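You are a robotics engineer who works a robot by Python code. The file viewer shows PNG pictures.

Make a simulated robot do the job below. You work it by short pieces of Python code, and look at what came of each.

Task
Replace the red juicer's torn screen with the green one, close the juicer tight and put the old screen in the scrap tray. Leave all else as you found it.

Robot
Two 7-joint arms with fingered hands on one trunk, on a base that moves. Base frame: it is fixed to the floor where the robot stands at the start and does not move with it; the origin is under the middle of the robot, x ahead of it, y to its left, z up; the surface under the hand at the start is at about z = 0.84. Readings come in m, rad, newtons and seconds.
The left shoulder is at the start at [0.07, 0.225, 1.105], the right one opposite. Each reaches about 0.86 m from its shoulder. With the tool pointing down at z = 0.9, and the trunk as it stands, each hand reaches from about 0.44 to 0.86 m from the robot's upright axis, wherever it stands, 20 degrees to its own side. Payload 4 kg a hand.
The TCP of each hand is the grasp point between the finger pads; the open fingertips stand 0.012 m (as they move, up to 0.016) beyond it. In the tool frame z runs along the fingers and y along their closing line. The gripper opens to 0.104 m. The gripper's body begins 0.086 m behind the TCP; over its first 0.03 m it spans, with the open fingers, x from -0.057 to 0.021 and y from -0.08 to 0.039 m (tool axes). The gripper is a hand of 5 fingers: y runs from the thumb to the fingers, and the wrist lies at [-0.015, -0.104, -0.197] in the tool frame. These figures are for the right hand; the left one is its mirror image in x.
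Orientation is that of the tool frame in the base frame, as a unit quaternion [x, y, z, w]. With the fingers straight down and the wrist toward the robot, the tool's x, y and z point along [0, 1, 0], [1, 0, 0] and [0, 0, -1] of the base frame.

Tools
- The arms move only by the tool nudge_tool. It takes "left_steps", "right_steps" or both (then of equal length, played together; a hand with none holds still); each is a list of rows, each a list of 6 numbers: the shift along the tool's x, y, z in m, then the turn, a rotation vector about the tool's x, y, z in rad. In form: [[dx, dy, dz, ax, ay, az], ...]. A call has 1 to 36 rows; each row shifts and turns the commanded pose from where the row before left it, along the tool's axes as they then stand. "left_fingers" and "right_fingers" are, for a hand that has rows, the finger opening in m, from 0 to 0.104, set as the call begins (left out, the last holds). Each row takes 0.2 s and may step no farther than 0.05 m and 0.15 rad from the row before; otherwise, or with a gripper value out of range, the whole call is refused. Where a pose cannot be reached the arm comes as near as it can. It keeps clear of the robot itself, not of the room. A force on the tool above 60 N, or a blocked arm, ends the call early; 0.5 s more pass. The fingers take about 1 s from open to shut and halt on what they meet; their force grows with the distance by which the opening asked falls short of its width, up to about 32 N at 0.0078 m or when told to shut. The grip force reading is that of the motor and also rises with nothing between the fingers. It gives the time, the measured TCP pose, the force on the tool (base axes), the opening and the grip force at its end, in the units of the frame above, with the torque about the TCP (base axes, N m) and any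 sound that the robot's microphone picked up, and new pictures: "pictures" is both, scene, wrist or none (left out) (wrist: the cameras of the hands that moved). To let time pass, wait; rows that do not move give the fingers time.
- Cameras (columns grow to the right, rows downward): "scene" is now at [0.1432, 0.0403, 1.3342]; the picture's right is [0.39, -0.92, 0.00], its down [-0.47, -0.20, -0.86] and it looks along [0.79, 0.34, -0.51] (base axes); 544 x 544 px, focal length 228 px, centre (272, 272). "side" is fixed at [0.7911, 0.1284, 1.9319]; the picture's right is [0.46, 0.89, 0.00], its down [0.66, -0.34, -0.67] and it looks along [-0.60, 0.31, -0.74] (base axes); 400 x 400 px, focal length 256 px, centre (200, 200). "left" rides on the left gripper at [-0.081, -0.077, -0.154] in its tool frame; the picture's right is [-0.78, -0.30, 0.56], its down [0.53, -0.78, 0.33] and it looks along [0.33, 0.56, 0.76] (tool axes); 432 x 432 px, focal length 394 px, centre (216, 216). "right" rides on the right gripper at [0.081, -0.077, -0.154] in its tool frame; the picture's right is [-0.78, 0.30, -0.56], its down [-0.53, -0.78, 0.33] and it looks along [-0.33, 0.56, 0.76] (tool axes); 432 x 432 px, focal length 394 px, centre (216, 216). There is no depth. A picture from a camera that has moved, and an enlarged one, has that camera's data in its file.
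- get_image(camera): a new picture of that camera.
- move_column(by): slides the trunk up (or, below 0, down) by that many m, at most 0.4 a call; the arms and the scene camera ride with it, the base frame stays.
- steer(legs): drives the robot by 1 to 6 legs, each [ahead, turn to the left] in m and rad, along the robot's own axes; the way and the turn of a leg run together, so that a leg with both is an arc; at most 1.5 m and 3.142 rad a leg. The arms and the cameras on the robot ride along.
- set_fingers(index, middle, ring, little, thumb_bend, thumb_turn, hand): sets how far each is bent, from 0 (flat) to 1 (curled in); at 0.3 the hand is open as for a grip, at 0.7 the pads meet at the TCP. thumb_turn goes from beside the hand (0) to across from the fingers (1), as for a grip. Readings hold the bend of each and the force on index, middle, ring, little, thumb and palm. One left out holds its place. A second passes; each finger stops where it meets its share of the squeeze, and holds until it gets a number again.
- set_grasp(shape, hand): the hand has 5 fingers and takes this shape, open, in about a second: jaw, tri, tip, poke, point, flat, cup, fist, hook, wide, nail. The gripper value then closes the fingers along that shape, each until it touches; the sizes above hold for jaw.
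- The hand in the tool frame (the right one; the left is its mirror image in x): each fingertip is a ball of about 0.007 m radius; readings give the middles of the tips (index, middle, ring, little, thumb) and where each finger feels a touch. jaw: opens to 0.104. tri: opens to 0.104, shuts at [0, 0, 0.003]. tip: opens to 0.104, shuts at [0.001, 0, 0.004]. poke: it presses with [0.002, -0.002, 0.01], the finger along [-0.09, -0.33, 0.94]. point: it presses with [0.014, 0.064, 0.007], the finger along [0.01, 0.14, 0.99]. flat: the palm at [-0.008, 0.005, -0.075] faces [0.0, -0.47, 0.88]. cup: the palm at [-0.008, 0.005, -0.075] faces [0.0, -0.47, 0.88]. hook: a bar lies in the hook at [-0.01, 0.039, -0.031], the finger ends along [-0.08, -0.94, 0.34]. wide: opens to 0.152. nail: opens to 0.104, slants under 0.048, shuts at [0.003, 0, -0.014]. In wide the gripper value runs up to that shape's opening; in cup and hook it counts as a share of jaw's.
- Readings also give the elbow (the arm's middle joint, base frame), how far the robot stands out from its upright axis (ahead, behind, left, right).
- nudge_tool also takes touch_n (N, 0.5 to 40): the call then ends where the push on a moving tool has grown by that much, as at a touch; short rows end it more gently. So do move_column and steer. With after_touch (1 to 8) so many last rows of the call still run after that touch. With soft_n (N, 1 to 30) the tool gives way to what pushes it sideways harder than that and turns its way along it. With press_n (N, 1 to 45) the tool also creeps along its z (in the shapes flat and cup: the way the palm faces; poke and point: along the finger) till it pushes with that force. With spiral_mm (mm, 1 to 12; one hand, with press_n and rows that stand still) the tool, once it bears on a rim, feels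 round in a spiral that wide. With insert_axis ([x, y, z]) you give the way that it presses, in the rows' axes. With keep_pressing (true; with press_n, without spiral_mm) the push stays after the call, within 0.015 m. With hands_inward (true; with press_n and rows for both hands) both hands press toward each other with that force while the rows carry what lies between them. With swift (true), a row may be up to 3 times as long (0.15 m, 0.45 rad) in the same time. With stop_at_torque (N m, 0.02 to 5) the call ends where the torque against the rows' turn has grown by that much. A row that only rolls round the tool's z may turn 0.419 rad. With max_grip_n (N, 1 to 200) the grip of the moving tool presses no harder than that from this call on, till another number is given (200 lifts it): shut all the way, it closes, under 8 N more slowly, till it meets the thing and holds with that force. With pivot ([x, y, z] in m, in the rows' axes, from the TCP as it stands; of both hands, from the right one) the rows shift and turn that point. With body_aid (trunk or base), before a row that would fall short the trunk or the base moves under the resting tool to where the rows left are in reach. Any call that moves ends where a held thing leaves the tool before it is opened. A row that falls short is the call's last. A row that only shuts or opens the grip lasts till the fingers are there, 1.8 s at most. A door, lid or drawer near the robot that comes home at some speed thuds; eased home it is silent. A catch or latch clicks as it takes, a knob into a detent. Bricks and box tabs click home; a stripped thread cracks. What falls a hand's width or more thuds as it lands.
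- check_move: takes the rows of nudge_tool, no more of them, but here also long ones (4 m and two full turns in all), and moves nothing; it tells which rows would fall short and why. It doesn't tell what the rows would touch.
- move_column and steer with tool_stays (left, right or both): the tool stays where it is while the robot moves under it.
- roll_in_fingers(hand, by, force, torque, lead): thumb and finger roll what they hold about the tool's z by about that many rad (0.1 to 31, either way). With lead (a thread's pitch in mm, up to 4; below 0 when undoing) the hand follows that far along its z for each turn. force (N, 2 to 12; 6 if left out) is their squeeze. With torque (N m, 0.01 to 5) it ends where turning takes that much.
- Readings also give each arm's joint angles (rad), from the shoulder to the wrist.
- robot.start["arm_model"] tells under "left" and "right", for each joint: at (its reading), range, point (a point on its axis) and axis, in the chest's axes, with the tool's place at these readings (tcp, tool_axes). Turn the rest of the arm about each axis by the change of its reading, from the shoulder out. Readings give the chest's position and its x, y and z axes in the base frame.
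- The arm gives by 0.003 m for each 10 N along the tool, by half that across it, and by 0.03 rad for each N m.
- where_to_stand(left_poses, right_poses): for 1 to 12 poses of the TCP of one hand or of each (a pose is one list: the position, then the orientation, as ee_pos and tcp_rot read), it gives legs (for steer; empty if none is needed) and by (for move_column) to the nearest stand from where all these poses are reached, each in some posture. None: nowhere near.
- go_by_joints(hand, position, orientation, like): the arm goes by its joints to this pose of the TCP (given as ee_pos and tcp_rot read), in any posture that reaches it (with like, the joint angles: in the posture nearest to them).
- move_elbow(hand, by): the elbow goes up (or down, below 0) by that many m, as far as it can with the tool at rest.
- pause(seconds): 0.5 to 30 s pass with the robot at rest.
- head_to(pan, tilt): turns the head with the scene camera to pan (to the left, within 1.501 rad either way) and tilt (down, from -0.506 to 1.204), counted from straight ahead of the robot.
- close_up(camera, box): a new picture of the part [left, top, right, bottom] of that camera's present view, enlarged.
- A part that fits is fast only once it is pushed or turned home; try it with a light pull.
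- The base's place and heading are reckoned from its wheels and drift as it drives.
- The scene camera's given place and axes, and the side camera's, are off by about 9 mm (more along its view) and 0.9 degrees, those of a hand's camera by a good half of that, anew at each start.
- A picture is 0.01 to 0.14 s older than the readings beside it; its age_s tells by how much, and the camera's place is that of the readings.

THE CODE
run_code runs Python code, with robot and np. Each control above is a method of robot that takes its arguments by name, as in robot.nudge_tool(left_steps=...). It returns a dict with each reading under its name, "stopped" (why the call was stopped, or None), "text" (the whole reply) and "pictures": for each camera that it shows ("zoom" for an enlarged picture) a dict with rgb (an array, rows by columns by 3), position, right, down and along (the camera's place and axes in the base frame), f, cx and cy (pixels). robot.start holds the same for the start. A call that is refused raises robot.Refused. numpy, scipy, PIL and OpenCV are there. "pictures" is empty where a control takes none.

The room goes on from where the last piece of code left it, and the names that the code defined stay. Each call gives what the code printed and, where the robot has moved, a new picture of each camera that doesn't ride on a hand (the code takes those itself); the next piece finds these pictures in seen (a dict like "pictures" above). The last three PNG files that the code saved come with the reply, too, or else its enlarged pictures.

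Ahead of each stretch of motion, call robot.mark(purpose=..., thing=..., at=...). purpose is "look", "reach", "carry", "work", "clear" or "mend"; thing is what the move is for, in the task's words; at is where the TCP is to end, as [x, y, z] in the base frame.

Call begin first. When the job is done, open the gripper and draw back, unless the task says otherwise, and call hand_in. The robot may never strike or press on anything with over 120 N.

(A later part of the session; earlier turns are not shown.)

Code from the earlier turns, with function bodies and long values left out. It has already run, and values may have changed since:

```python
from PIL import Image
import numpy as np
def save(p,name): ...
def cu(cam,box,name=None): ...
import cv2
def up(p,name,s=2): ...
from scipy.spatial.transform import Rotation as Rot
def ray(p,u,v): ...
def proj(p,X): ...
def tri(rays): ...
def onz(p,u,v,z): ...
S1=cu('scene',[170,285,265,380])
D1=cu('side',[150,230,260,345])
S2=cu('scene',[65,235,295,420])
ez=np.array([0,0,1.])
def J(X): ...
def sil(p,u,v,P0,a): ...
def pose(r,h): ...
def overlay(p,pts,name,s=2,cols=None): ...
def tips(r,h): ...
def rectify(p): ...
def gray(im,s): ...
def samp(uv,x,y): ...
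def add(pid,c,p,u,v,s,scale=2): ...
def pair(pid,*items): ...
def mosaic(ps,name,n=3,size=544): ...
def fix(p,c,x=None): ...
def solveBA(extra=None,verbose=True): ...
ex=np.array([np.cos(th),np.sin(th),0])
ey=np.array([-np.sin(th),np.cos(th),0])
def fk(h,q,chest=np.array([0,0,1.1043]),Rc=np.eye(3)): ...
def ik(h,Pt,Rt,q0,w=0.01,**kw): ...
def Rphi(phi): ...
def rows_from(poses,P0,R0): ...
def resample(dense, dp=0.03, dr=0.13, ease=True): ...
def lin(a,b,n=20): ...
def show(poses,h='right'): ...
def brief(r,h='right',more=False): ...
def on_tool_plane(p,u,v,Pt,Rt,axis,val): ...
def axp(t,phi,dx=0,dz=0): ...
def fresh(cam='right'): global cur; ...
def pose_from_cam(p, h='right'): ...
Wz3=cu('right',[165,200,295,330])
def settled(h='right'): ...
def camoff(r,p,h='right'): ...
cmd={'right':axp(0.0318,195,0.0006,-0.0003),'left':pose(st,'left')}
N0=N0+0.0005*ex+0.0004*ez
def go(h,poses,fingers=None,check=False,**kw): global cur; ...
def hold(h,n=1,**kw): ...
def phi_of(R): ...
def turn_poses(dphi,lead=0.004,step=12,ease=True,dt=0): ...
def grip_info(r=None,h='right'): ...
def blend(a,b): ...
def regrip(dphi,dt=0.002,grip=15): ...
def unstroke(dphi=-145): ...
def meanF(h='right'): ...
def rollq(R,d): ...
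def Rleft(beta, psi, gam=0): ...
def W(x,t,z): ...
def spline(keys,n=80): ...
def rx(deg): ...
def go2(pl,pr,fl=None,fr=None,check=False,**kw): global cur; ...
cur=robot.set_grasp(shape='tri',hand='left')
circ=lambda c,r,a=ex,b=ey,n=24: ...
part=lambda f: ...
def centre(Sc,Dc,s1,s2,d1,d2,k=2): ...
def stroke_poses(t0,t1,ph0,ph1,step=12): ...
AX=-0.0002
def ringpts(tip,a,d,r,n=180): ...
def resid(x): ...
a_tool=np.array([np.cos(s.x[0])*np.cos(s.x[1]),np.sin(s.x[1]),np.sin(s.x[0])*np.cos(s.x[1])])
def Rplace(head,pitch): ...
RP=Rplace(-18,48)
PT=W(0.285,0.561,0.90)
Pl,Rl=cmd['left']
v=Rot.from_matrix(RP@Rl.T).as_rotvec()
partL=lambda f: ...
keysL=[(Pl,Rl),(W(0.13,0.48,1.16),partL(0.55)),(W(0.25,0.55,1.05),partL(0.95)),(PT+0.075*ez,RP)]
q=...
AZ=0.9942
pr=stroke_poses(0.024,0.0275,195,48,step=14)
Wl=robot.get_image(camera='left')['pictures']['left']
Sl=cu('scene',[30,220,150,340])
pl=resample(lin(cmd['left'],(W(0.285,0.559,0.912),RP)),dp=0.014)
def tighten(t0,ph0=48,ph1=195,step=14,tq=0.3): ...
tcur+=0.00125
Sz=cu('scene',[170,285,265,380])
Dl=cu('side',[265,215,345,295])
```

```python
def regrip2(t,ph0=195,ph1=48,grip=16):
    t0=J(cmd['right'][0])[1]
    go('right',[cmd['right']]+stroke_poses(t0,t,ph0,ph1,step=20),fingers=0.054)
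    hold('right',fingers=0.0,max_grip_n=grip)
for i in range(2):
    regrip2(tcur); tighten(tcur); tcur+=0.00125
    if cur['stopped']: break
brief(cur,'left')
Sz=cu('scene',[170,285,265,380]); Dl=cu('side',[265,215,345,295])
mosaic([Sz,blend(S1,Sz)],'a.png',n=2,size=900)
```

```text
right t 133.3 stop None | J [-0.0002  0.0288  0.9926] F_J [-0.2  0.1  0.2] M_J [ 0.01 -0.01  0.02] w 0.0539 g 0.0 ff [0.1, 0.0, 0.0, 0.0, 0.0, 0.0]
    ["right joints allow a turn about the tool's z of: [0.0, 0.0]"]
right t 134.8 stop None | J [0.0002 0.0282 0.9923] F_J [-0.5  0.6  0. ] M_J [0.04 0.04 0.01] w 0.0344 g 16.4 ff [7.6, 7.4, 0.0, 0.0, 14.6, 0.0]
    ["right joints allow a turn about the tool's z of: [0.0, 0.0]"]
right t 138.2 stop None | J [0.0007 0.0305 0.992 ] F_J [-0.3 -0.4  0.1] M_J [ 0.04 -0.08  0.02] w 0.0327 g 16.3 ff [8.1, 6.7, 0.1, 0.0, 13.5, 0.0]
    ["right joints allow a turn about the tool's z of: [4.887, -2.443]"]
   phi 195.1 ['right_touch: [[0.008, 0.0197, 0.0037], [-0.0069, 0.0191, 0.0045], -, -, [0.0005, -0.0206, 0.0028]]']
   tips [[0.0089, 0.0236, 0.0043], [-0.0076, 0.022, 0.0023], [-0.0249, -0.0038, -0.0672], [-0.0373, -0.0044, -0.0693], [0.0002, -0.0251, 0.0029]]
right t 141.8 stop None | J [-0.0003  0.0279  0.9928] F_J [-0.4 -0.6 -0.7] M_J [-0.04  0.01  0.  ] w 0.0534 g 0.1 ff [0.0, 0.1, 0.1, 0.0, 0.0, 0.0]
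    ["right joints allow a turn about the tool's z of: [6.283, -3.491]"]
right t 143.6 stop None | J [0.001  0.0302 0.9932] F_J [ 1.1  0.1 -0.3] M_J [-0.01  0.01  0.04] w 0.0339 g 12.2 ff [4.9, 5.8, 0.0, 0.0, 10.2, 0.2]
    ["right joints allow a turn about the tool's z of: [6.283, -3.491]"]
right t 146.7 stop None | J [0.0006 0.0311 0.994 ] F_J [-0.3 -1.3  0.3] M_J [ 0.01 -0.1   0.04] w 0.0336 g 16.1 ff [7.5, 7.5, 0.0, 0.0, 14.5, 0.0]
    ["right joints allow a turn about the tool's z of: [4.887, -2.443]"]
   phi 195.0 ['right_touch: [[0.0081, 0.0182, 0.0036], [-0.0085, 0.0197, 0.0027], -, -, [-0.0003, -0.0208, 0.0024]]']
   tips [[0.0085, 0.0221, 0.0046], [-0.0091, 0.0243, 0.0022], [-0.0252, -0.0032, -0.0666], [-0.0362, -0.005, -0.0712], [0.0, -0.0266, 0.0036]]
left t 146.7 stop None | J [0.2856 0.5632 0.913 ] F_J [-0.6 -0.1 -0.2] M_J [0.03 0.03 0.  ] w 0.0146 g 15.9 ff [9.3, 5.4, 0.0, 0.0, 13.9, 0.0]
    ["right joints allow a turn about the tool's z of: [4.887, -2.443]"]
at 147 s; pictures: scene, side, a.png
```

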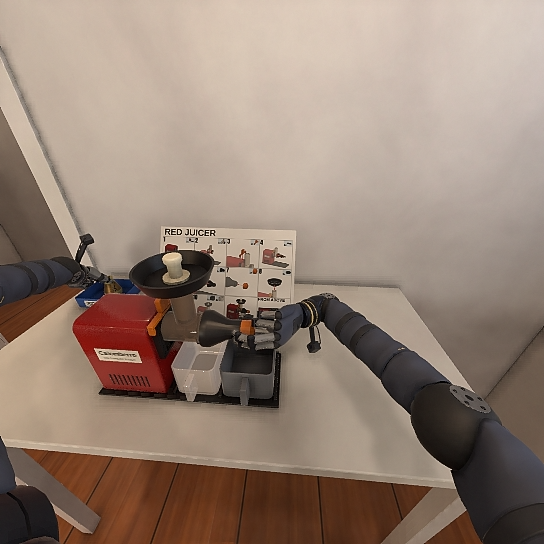

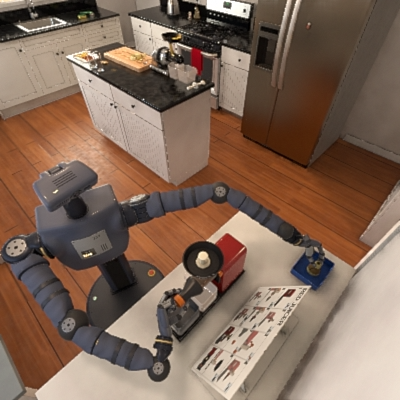

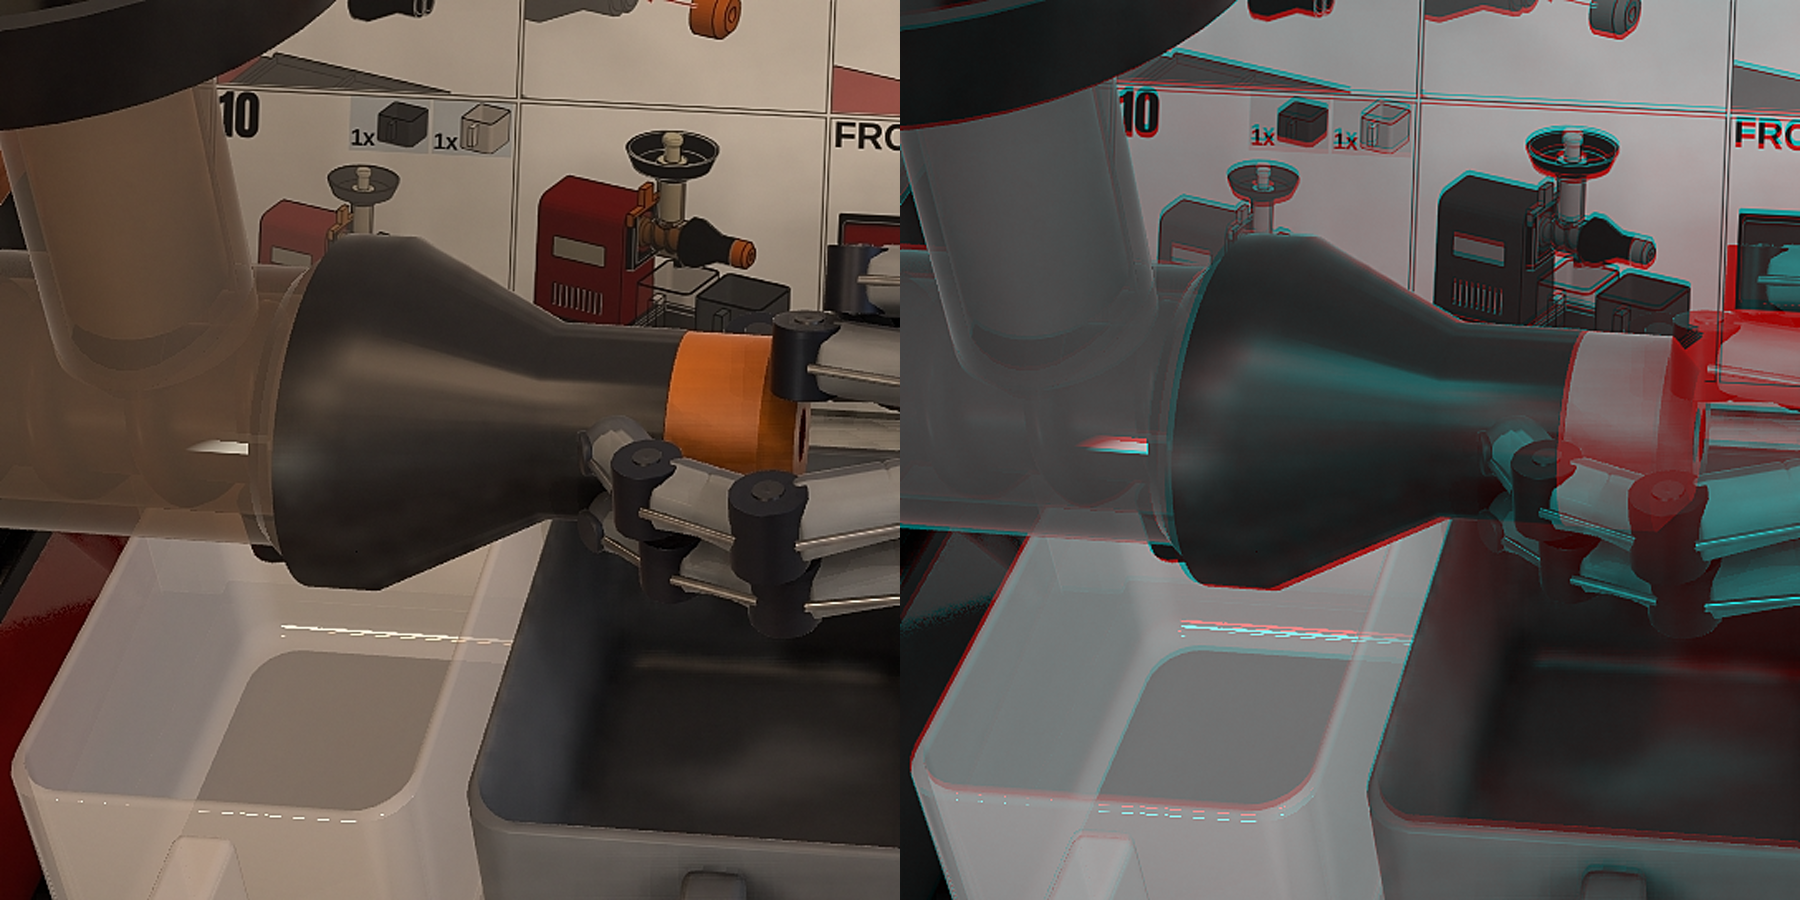

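```python
regrip2(tcur,grip=20); tighten(tcur,step=9); tcur+=0.00125
brief(cur,'left')
Sz=cu('scene',[170,285,265,380]); Dl=cu('side',[265,215,345,295])
mosaic([Sz,blend(S1,Sz)],'a.png',n=2,size=900)
```

```text
right t 150.2 stop None | J [0.0005 0.0294 0.9925] F_J [-0.2  0.8  0.3] M_J [ 0.   -0.02  0.02] w 0.0538 g 0.0 ff [0.0, 0.0, 0.0, 0.0, 0.1, 0.0]
    ["right joints allow a turn about the tool's z of: [6.283, -3.491]"]
right t 151.5 stop None | J [0.0012 0.0303 0.9929] F_J [-0.   0.2  0.1] M_J [-0.05 -0.02 -0.01] w 0.0347 g 13.1 ff [4.1, 4.5, 0.0, 0.0, 8.6, 0.0]
    ["right joints allow a turn about the tool's z of: [6.283, -3.491]"]
right t 155.9 stop stopped in row 18 (right hand): the torque grew by the amount asked; the commanded pose is now the measured one | J [0.0013 0.0311 0.9931] F_J [-0.8 -0.5 -0.5] M_J [-0.01 -0.3   0.08] w 0.028 g 20.0 ff [11.8, 9.6, 0.1, 0.1, 18.8, 0.0]
    ["right joints allow a turn about the tool's z of: [5.061, -5.76]", 'stopped in row 18 (right hand): the torque grew by the amount asked; the commanded pose is now the measured one']
   phi 183.9 ['right_touch: [[0.0089, 0.0169, 0.0032], [-0.0068, 0.0214, 0.0064], -, -, [-0.0028, -0.0199, 0.0036]]']
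   tips [[0.0094, 0.0191, 0.0017], [-0.009, 0.0229, 0.0035], [-0.0248, -0.004, -0.0644], [-0.0363, -0.0047, -0.0707], [-0.0032, -0.023, 0.0024]]
left t 155.9 stop stopped in row 18 (right hand): the torque grew by the amount asked; the commanded pose is now the measured one | J [0.285  0.5618 0.9133] F_J [-0.8  0.2 -0.5] M_J [-0.02  0.01  0.02] w 0.014 g 15.8 ff [9.7, 4.9, 0.1, 0.1, 13.5, 0.0]
    ["right joints allow a turn about the tool's z of: [5.061, -5.76]", 'stopped in row 18 (right hand): the torque grew by the amount asked; the commanded pose is now the measured one']
at 156 s; pictures: scene, side, a.png
```

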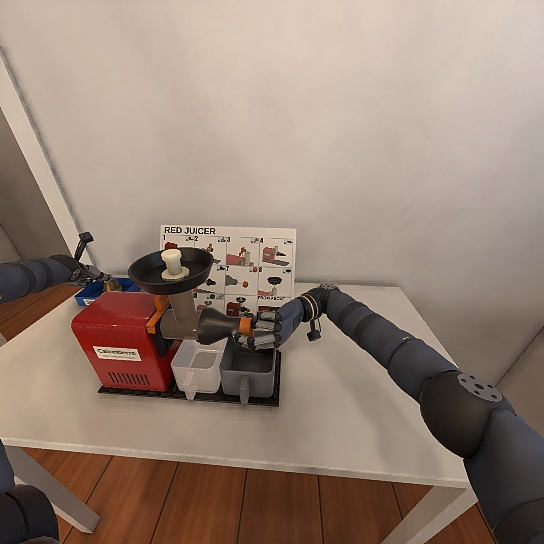

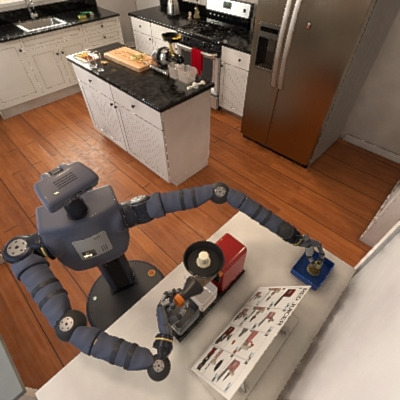

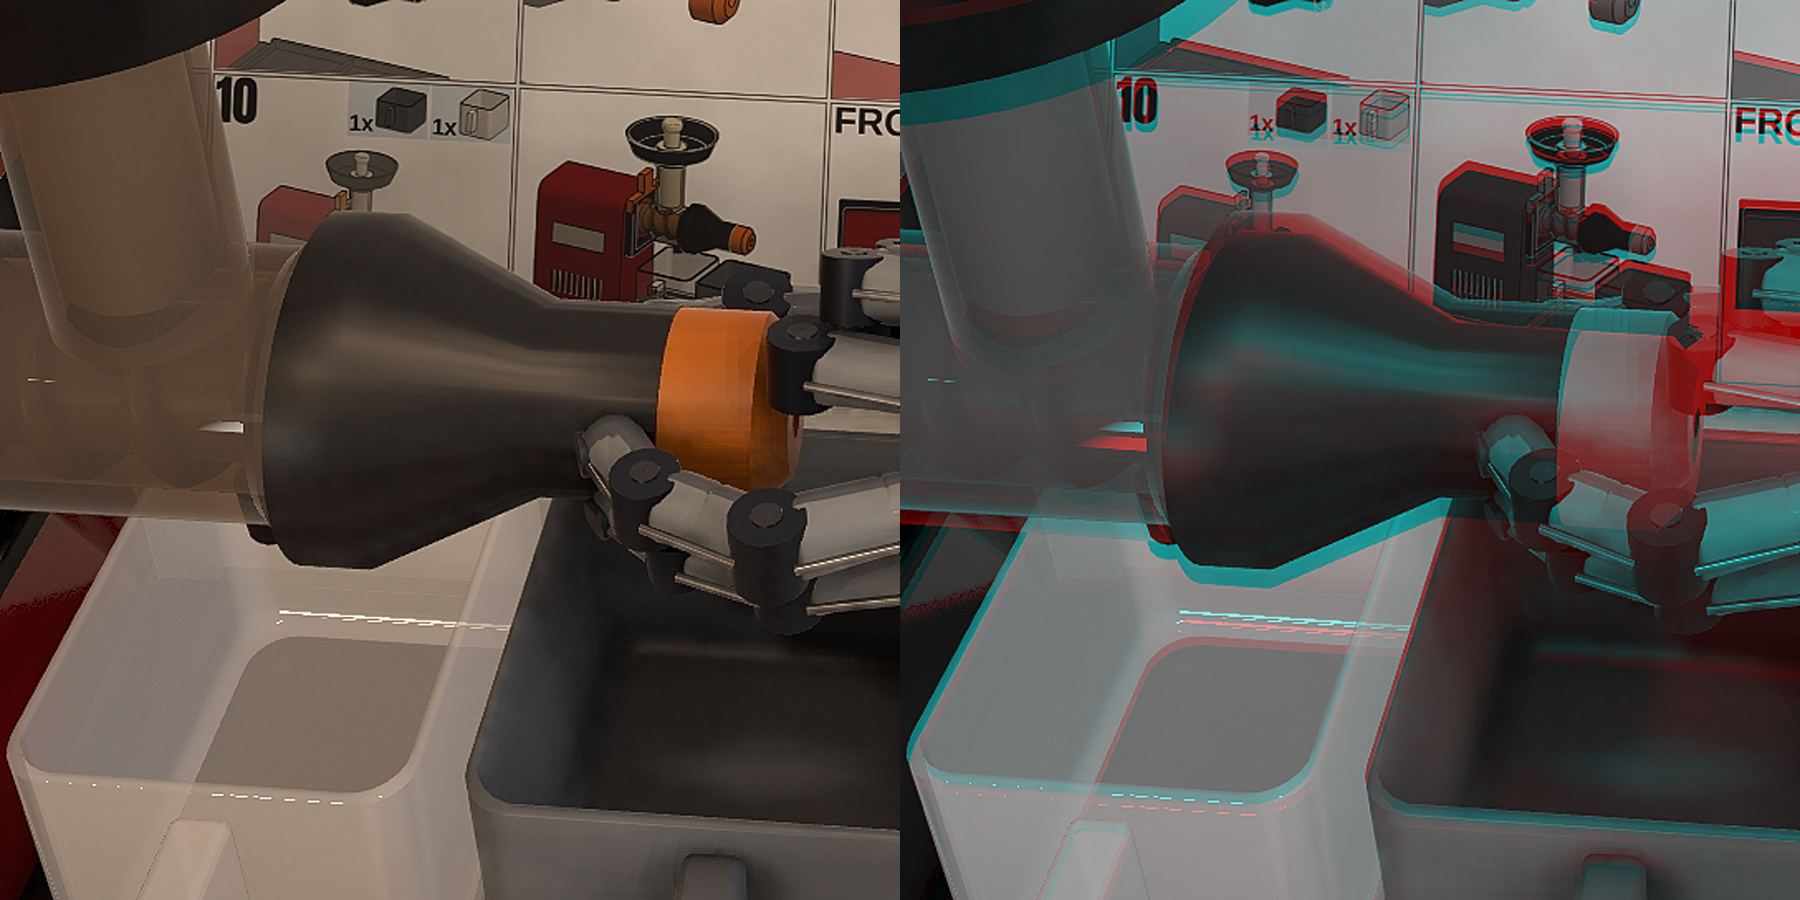

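```python
Wz5=cu('right',[165,200,295,330])
def unwrap(p,c,t,r0=0.017,r1=0.025,a0=0,a1=360):
    A=np.radians(np.linspace(a0,a1,1440)); Rr=np.linspace(r0,r1,160)
    X=c+t*ey+Rr[:,None,None]*(np.cos(A)[None,:,None]*ez+np.sin(A)[None,:,None]*ex)
    uv=proj(p,X.reshape(-1,3)).reshape(160,1440,2).astype(np.float32)
    im=cv2.remap(np.asarray(p['rgb']).astype(np.uint8),uv[...,0]-.5,uv[...,1]-.5,cv2.INTER_CUBIC)
    im=np.clip(255*(im/255.)**0.55,0,255).astype(np.uint8)
    for a in range(a0,a1,10):
        x=int((a-a0)/(a1-a0)*1439); cv2.line(im,(x,0),(x,10),(0,255,0),1); cv2.putText(im,str(a),(x,24),0,0.4,(0,255,0))
    return im
def cen_from_hole(p,u,v):
    o,d=ray(p,u,v); return o+d*((N0-o)@ey)/(d@ey)
mosaic([Wz3,Wz5],'a.png',n=2,size=864)
c3=cen_from_hole(fix(Wz3,'right'),550/2,502/2); print(J(c3))
U3=unwrap(fix(Wz3,'right'),c3,0.0275,a0=60,a1=260)
c5=N0.copy(); U5=unwrap(fix(Wz5,'right'),c5,0.0275,a0=60,a1=260)
Image.fromarray(np.vstack([U3,U5])).save('b.png')
Sg=cu('scene',[185,305,225,345]); up(Sg,'c.png')
```

```text
[-0.0002  0.      0.9903]
at 156 s; pictures: a.png, b.png, c.png
```

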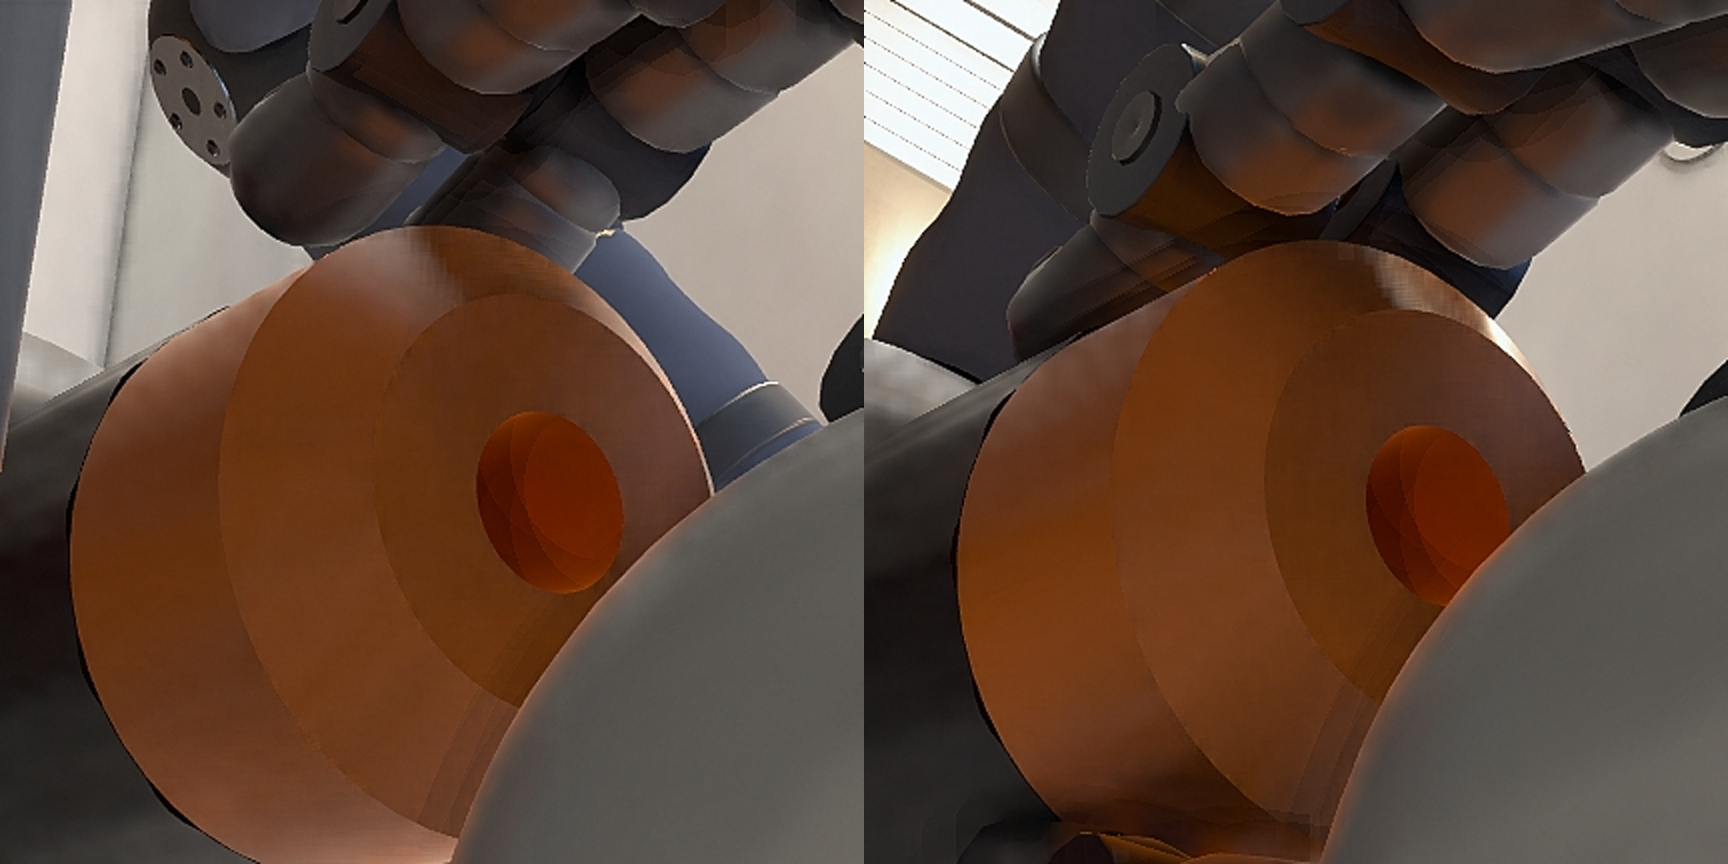

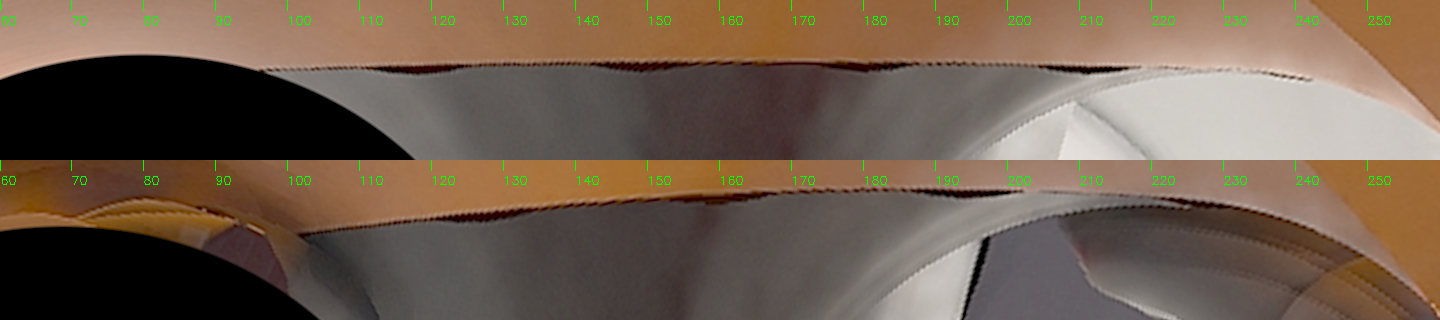

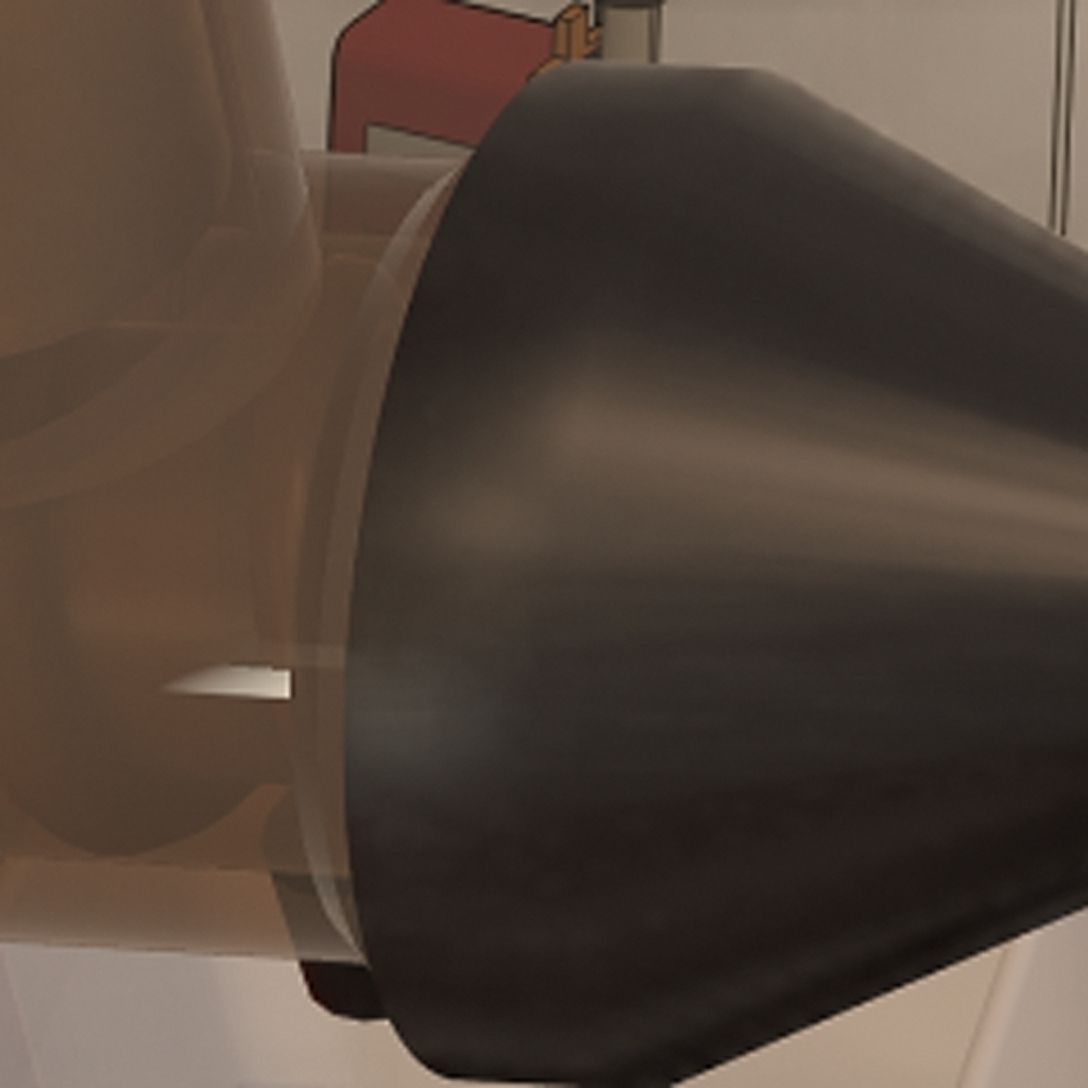

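```python
c5=cen_from_hole(fix(Wz5,'right'),(1438-864)/2,516/2); print(J(c5))
U5=unwrap(fix(Wz5,'right'),c5,0.0275,a0=60,a1=260)
Image.fromarray(np.vstack([U3,U5])).save('b.png')
def gap_profile(p,y0,y1,x0,x1):
    g_=cv2.cvtColor(np.asarray(p['rgb']).astype(np.uint8),cv2.COLOR_RGB2GRAY).astype(float)
    return np.round(g_[y0:y1,x0:x1].mean(0)).astype(int)
Sz=cu('scene',[170,285,265,380])
print(gap_profile(S1,267,271,144,166)); print(gap_profile(Sz,257,260,142,164))
```

```text
[0.0007 0.     0.9949]
[182 182 182 184 216  41  66  68  66  64  62  72  70  70  70  70  70  60  63  62  62  63]
[162 164 168 172 206  41  65  66  64  63  61  70  68  67  68  69  61  59  63  63  63  62]
at 156 s; pictures: b.png
```

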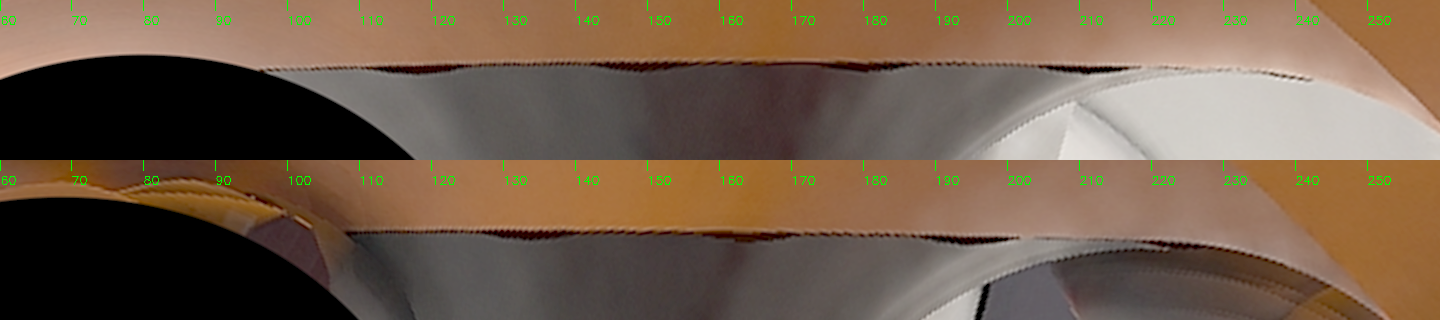

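```python
Pc,Rc=cmd['right']
ps=[(Pc,Rc)]*2+[(Pc+0.0005*ey*min(1,d/10),Rot.from_rotvec(ey*np.radians(d)).as_matrix()@Rc) for d in np.arange(2,22.1,2)]
go('right',ps,max_grip_n=32,stop_at_torque=0.45); grip_info(); print(cur['right_fingertips'])
Wz6=cu('right',[165,200,295,330]); Sz=cu('scene',[170,285,265,380])
mosaic([Wz6,Sz],'a.png',n=2,size=864)
```

```text
right t 159.9 stop stopped in row 13 (right hand): the torque grew by the amount asked; the commanded pose is now the measured one | J [-0.0003  0.0312  0.9921] F_J [-0.4 -0.2  0.4] M_J [-0.02 -0.81  0.14] w 0.0253 g 32.3 ff [23.9, 13.9, 0.0, 0.0, 35.3, 0.0]
    ["right joints allow a turn about the tool's z of: [5.061, -2.618]", 'heard: pop', 'stopped in row 13 (right hand): the torque grew by the amount asked; the commanded pose is now the measured one']
   phi 201.8 ['right_touch: [[0.007, 0.0185, 0.0027], [-0.0079, 0.0213, 0.0066], -, -, [-0.0041, -0.0203, 0.002]]']
[[0.008, 0.0188, 0.003], [-0.0119, 0.0224, 0.0046], [-0.0248, -0.004, -0.0644], [-0.0363, -0.0047, -0.0707], [-0.0037, -0.0233, 0.002]]
at 160 s; pictures: scene, side, a.png
```

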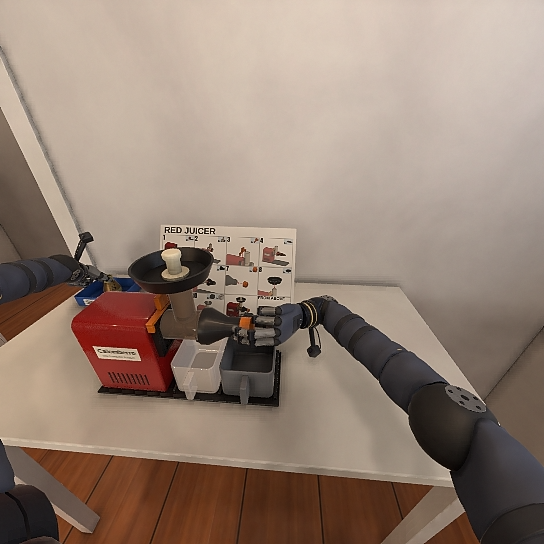

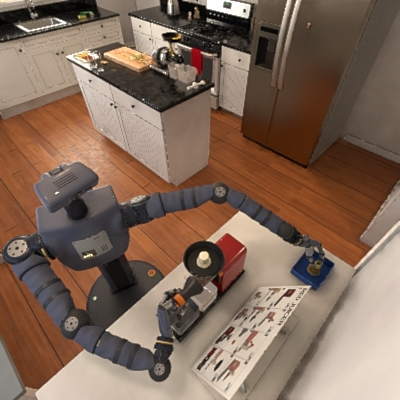

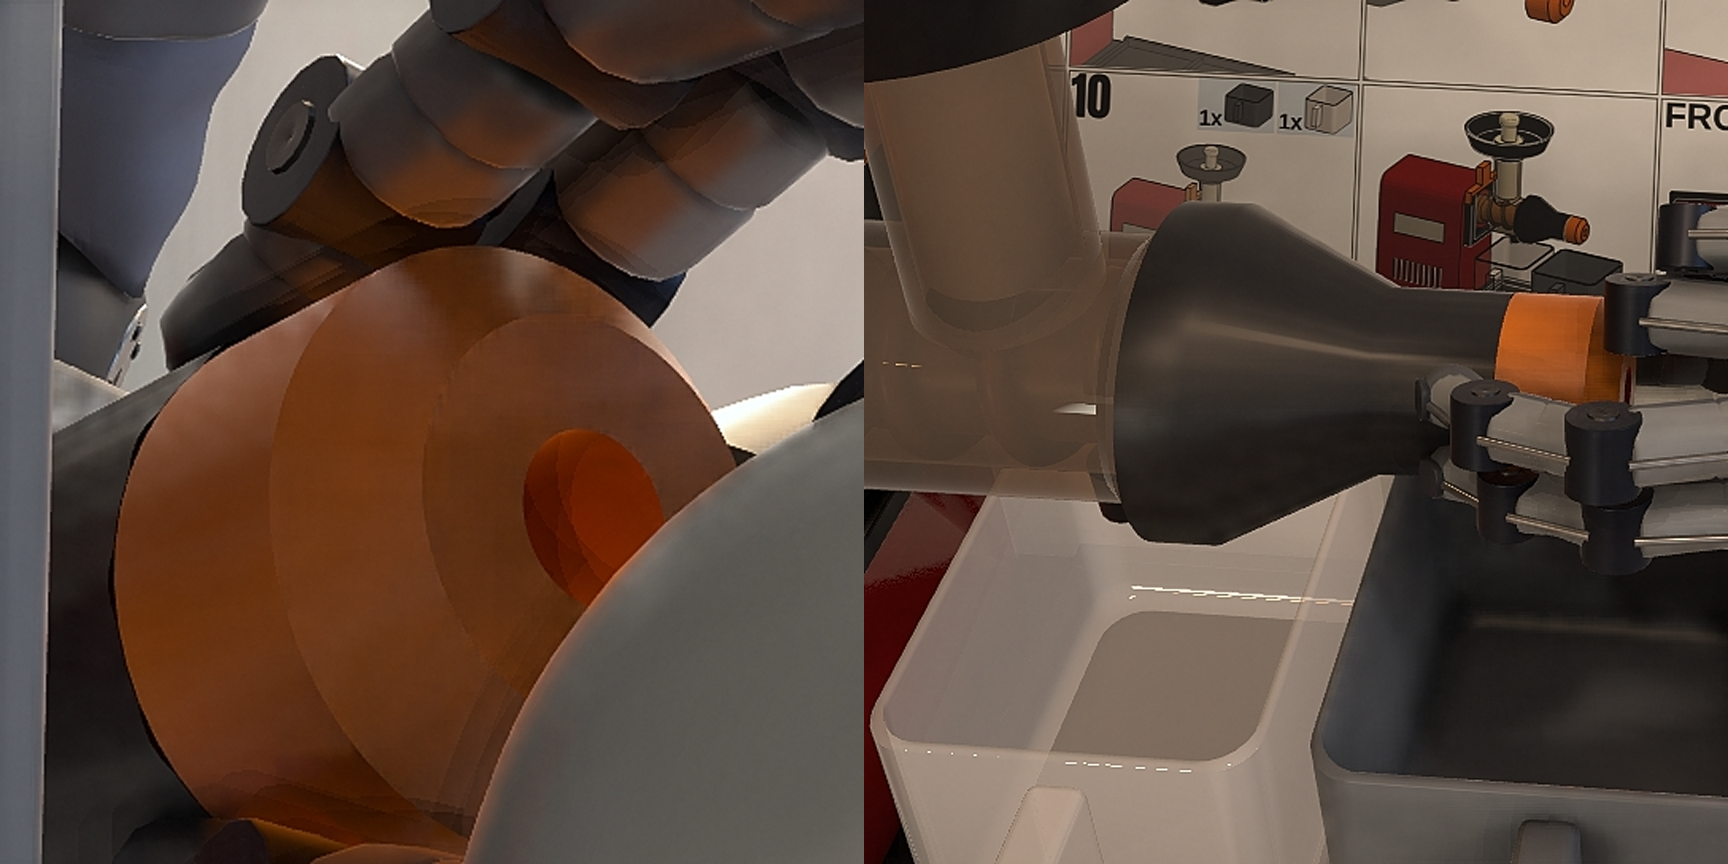

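```python
print(cur['text'])
S2n=cu('scene',[65,235,295,420]); D1n=cu('side',[150,230,260,345])
mosaic([S2,S2n,D1,D1n],'a.png',n=2,size=860)
Sk=cu('scene',[135,280,205,350]); Dk=cu('side',[195,255,245,305]); Dl=cu('side',[285,235,345,295])
mosaic([Sk,Dk,Dl],'b.png',n=3,size=640)
# facet phase
c6=cen_from_hole(fix(Wz6,'right'),596/2,519/2)
Image.fromarray(np.vstack([U3,U5,unwrap(fix(Wz6,'right'),c6,0.0275,a0=60,a1=260)])).save('c.png')
```

```text
time: 159.9
left_ee_pos: [0.543, 0.8281, 0.9125]
left_tcp_rot: [-0.004, 0.934, 0.005, 0.357]
left_wrist_force: [0.0, -0.2, -0.5]
left_moment: [-0.02, 0.0, -0.02]
left_width: 0.014
left_grasp_force: 15.8
left_shape: tri
left_bend: [0.66, 0.63, 1.0, 1.0, 0.64, 1.0]
left_finger forces: [10.0, 4.3, 0.0, 0.1, 13.4, 0.0]
left_fingertips: [[-0.008, 0.0116, 0.0032], [0.0086, 0.0168, 0.0038], [0.0246, -0.0042, -0.0665], [0.0369, -0.0052, -0.0711], [0.0005, -0.0157, 0.0039]]
left_touch: [[-0.0083, 0.0114, 0.0045], [0.0131, 0.0142, 0.0117], -, -, [0.0008, -0.0137, 0.0037]]
left_joint angles: [-1.011, 1.859, 0.431, 0.859, 1.511, -0.377, 1.686]
left_elbow: [0.1667, 0.5407, 1.1386]
right_ee_pos: [0.4424, 0.2336, 0.9921]
right_tcp_rot: [-0.491, 0.513, 0.641, 0.291]
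right_wrist_force: [-0.3, -0.3, 0.4]
right_moment: [0.24, -0.77, 0.14]
right_width: 0.0253
right_grasp_force: 32.3
right_shape: tri
right_bend: [0.61, 0.58, 1.0, 1.0, 0.58, 1.0]
right_finger forces: [23.9, 13.9, 0.0, 0.0, 35.3, 0.0]
right_fingertips: [[0.008, 0.0188, 0.003], [-0.0119, 0.0224, 0.0046], [-0.0248, -0.004, -0.0644], [-0.0363, -0.0047, -0.0707], [-0.0037, -0.0233, 0.002]]
right_touch: [[0.007, 0.0185, 0.0027], [-0.0079, 0.0213, 0.0066], -, -, [-0.0041, -0.0203, 0.002]]
right_joint angles: [1.314, -0.267, -1.525, 0.497, -0.024, 1.773, 0.188]
right_elbow: [0.3734, -0.1158, 1.0225]
right joints allow a turn about the tool's z of: [5.061, -2.618]
trunk travel left (down, up): [-0.596, 0.344]
robot x, y, heading: [0.0019, -0.0043, -0.002]
stands out: [0.664, 0.27, 0.883, 0.308]
chest position: [0.0009, 0.0001, 1.1007]
chest axes: [[1.0, 0.0, -0.0002], [0.0, 1.0, -0.0004], [0.0002, 0.0004, 1.0]]
head pan, tilt: [0.405, 0.534]
heard: pop
stopped in row 13 (right hand): the torque grew by the amount asked; the commanded pose is now the measured one
at 160 s; pictures: a.png, b.png, c.png
```

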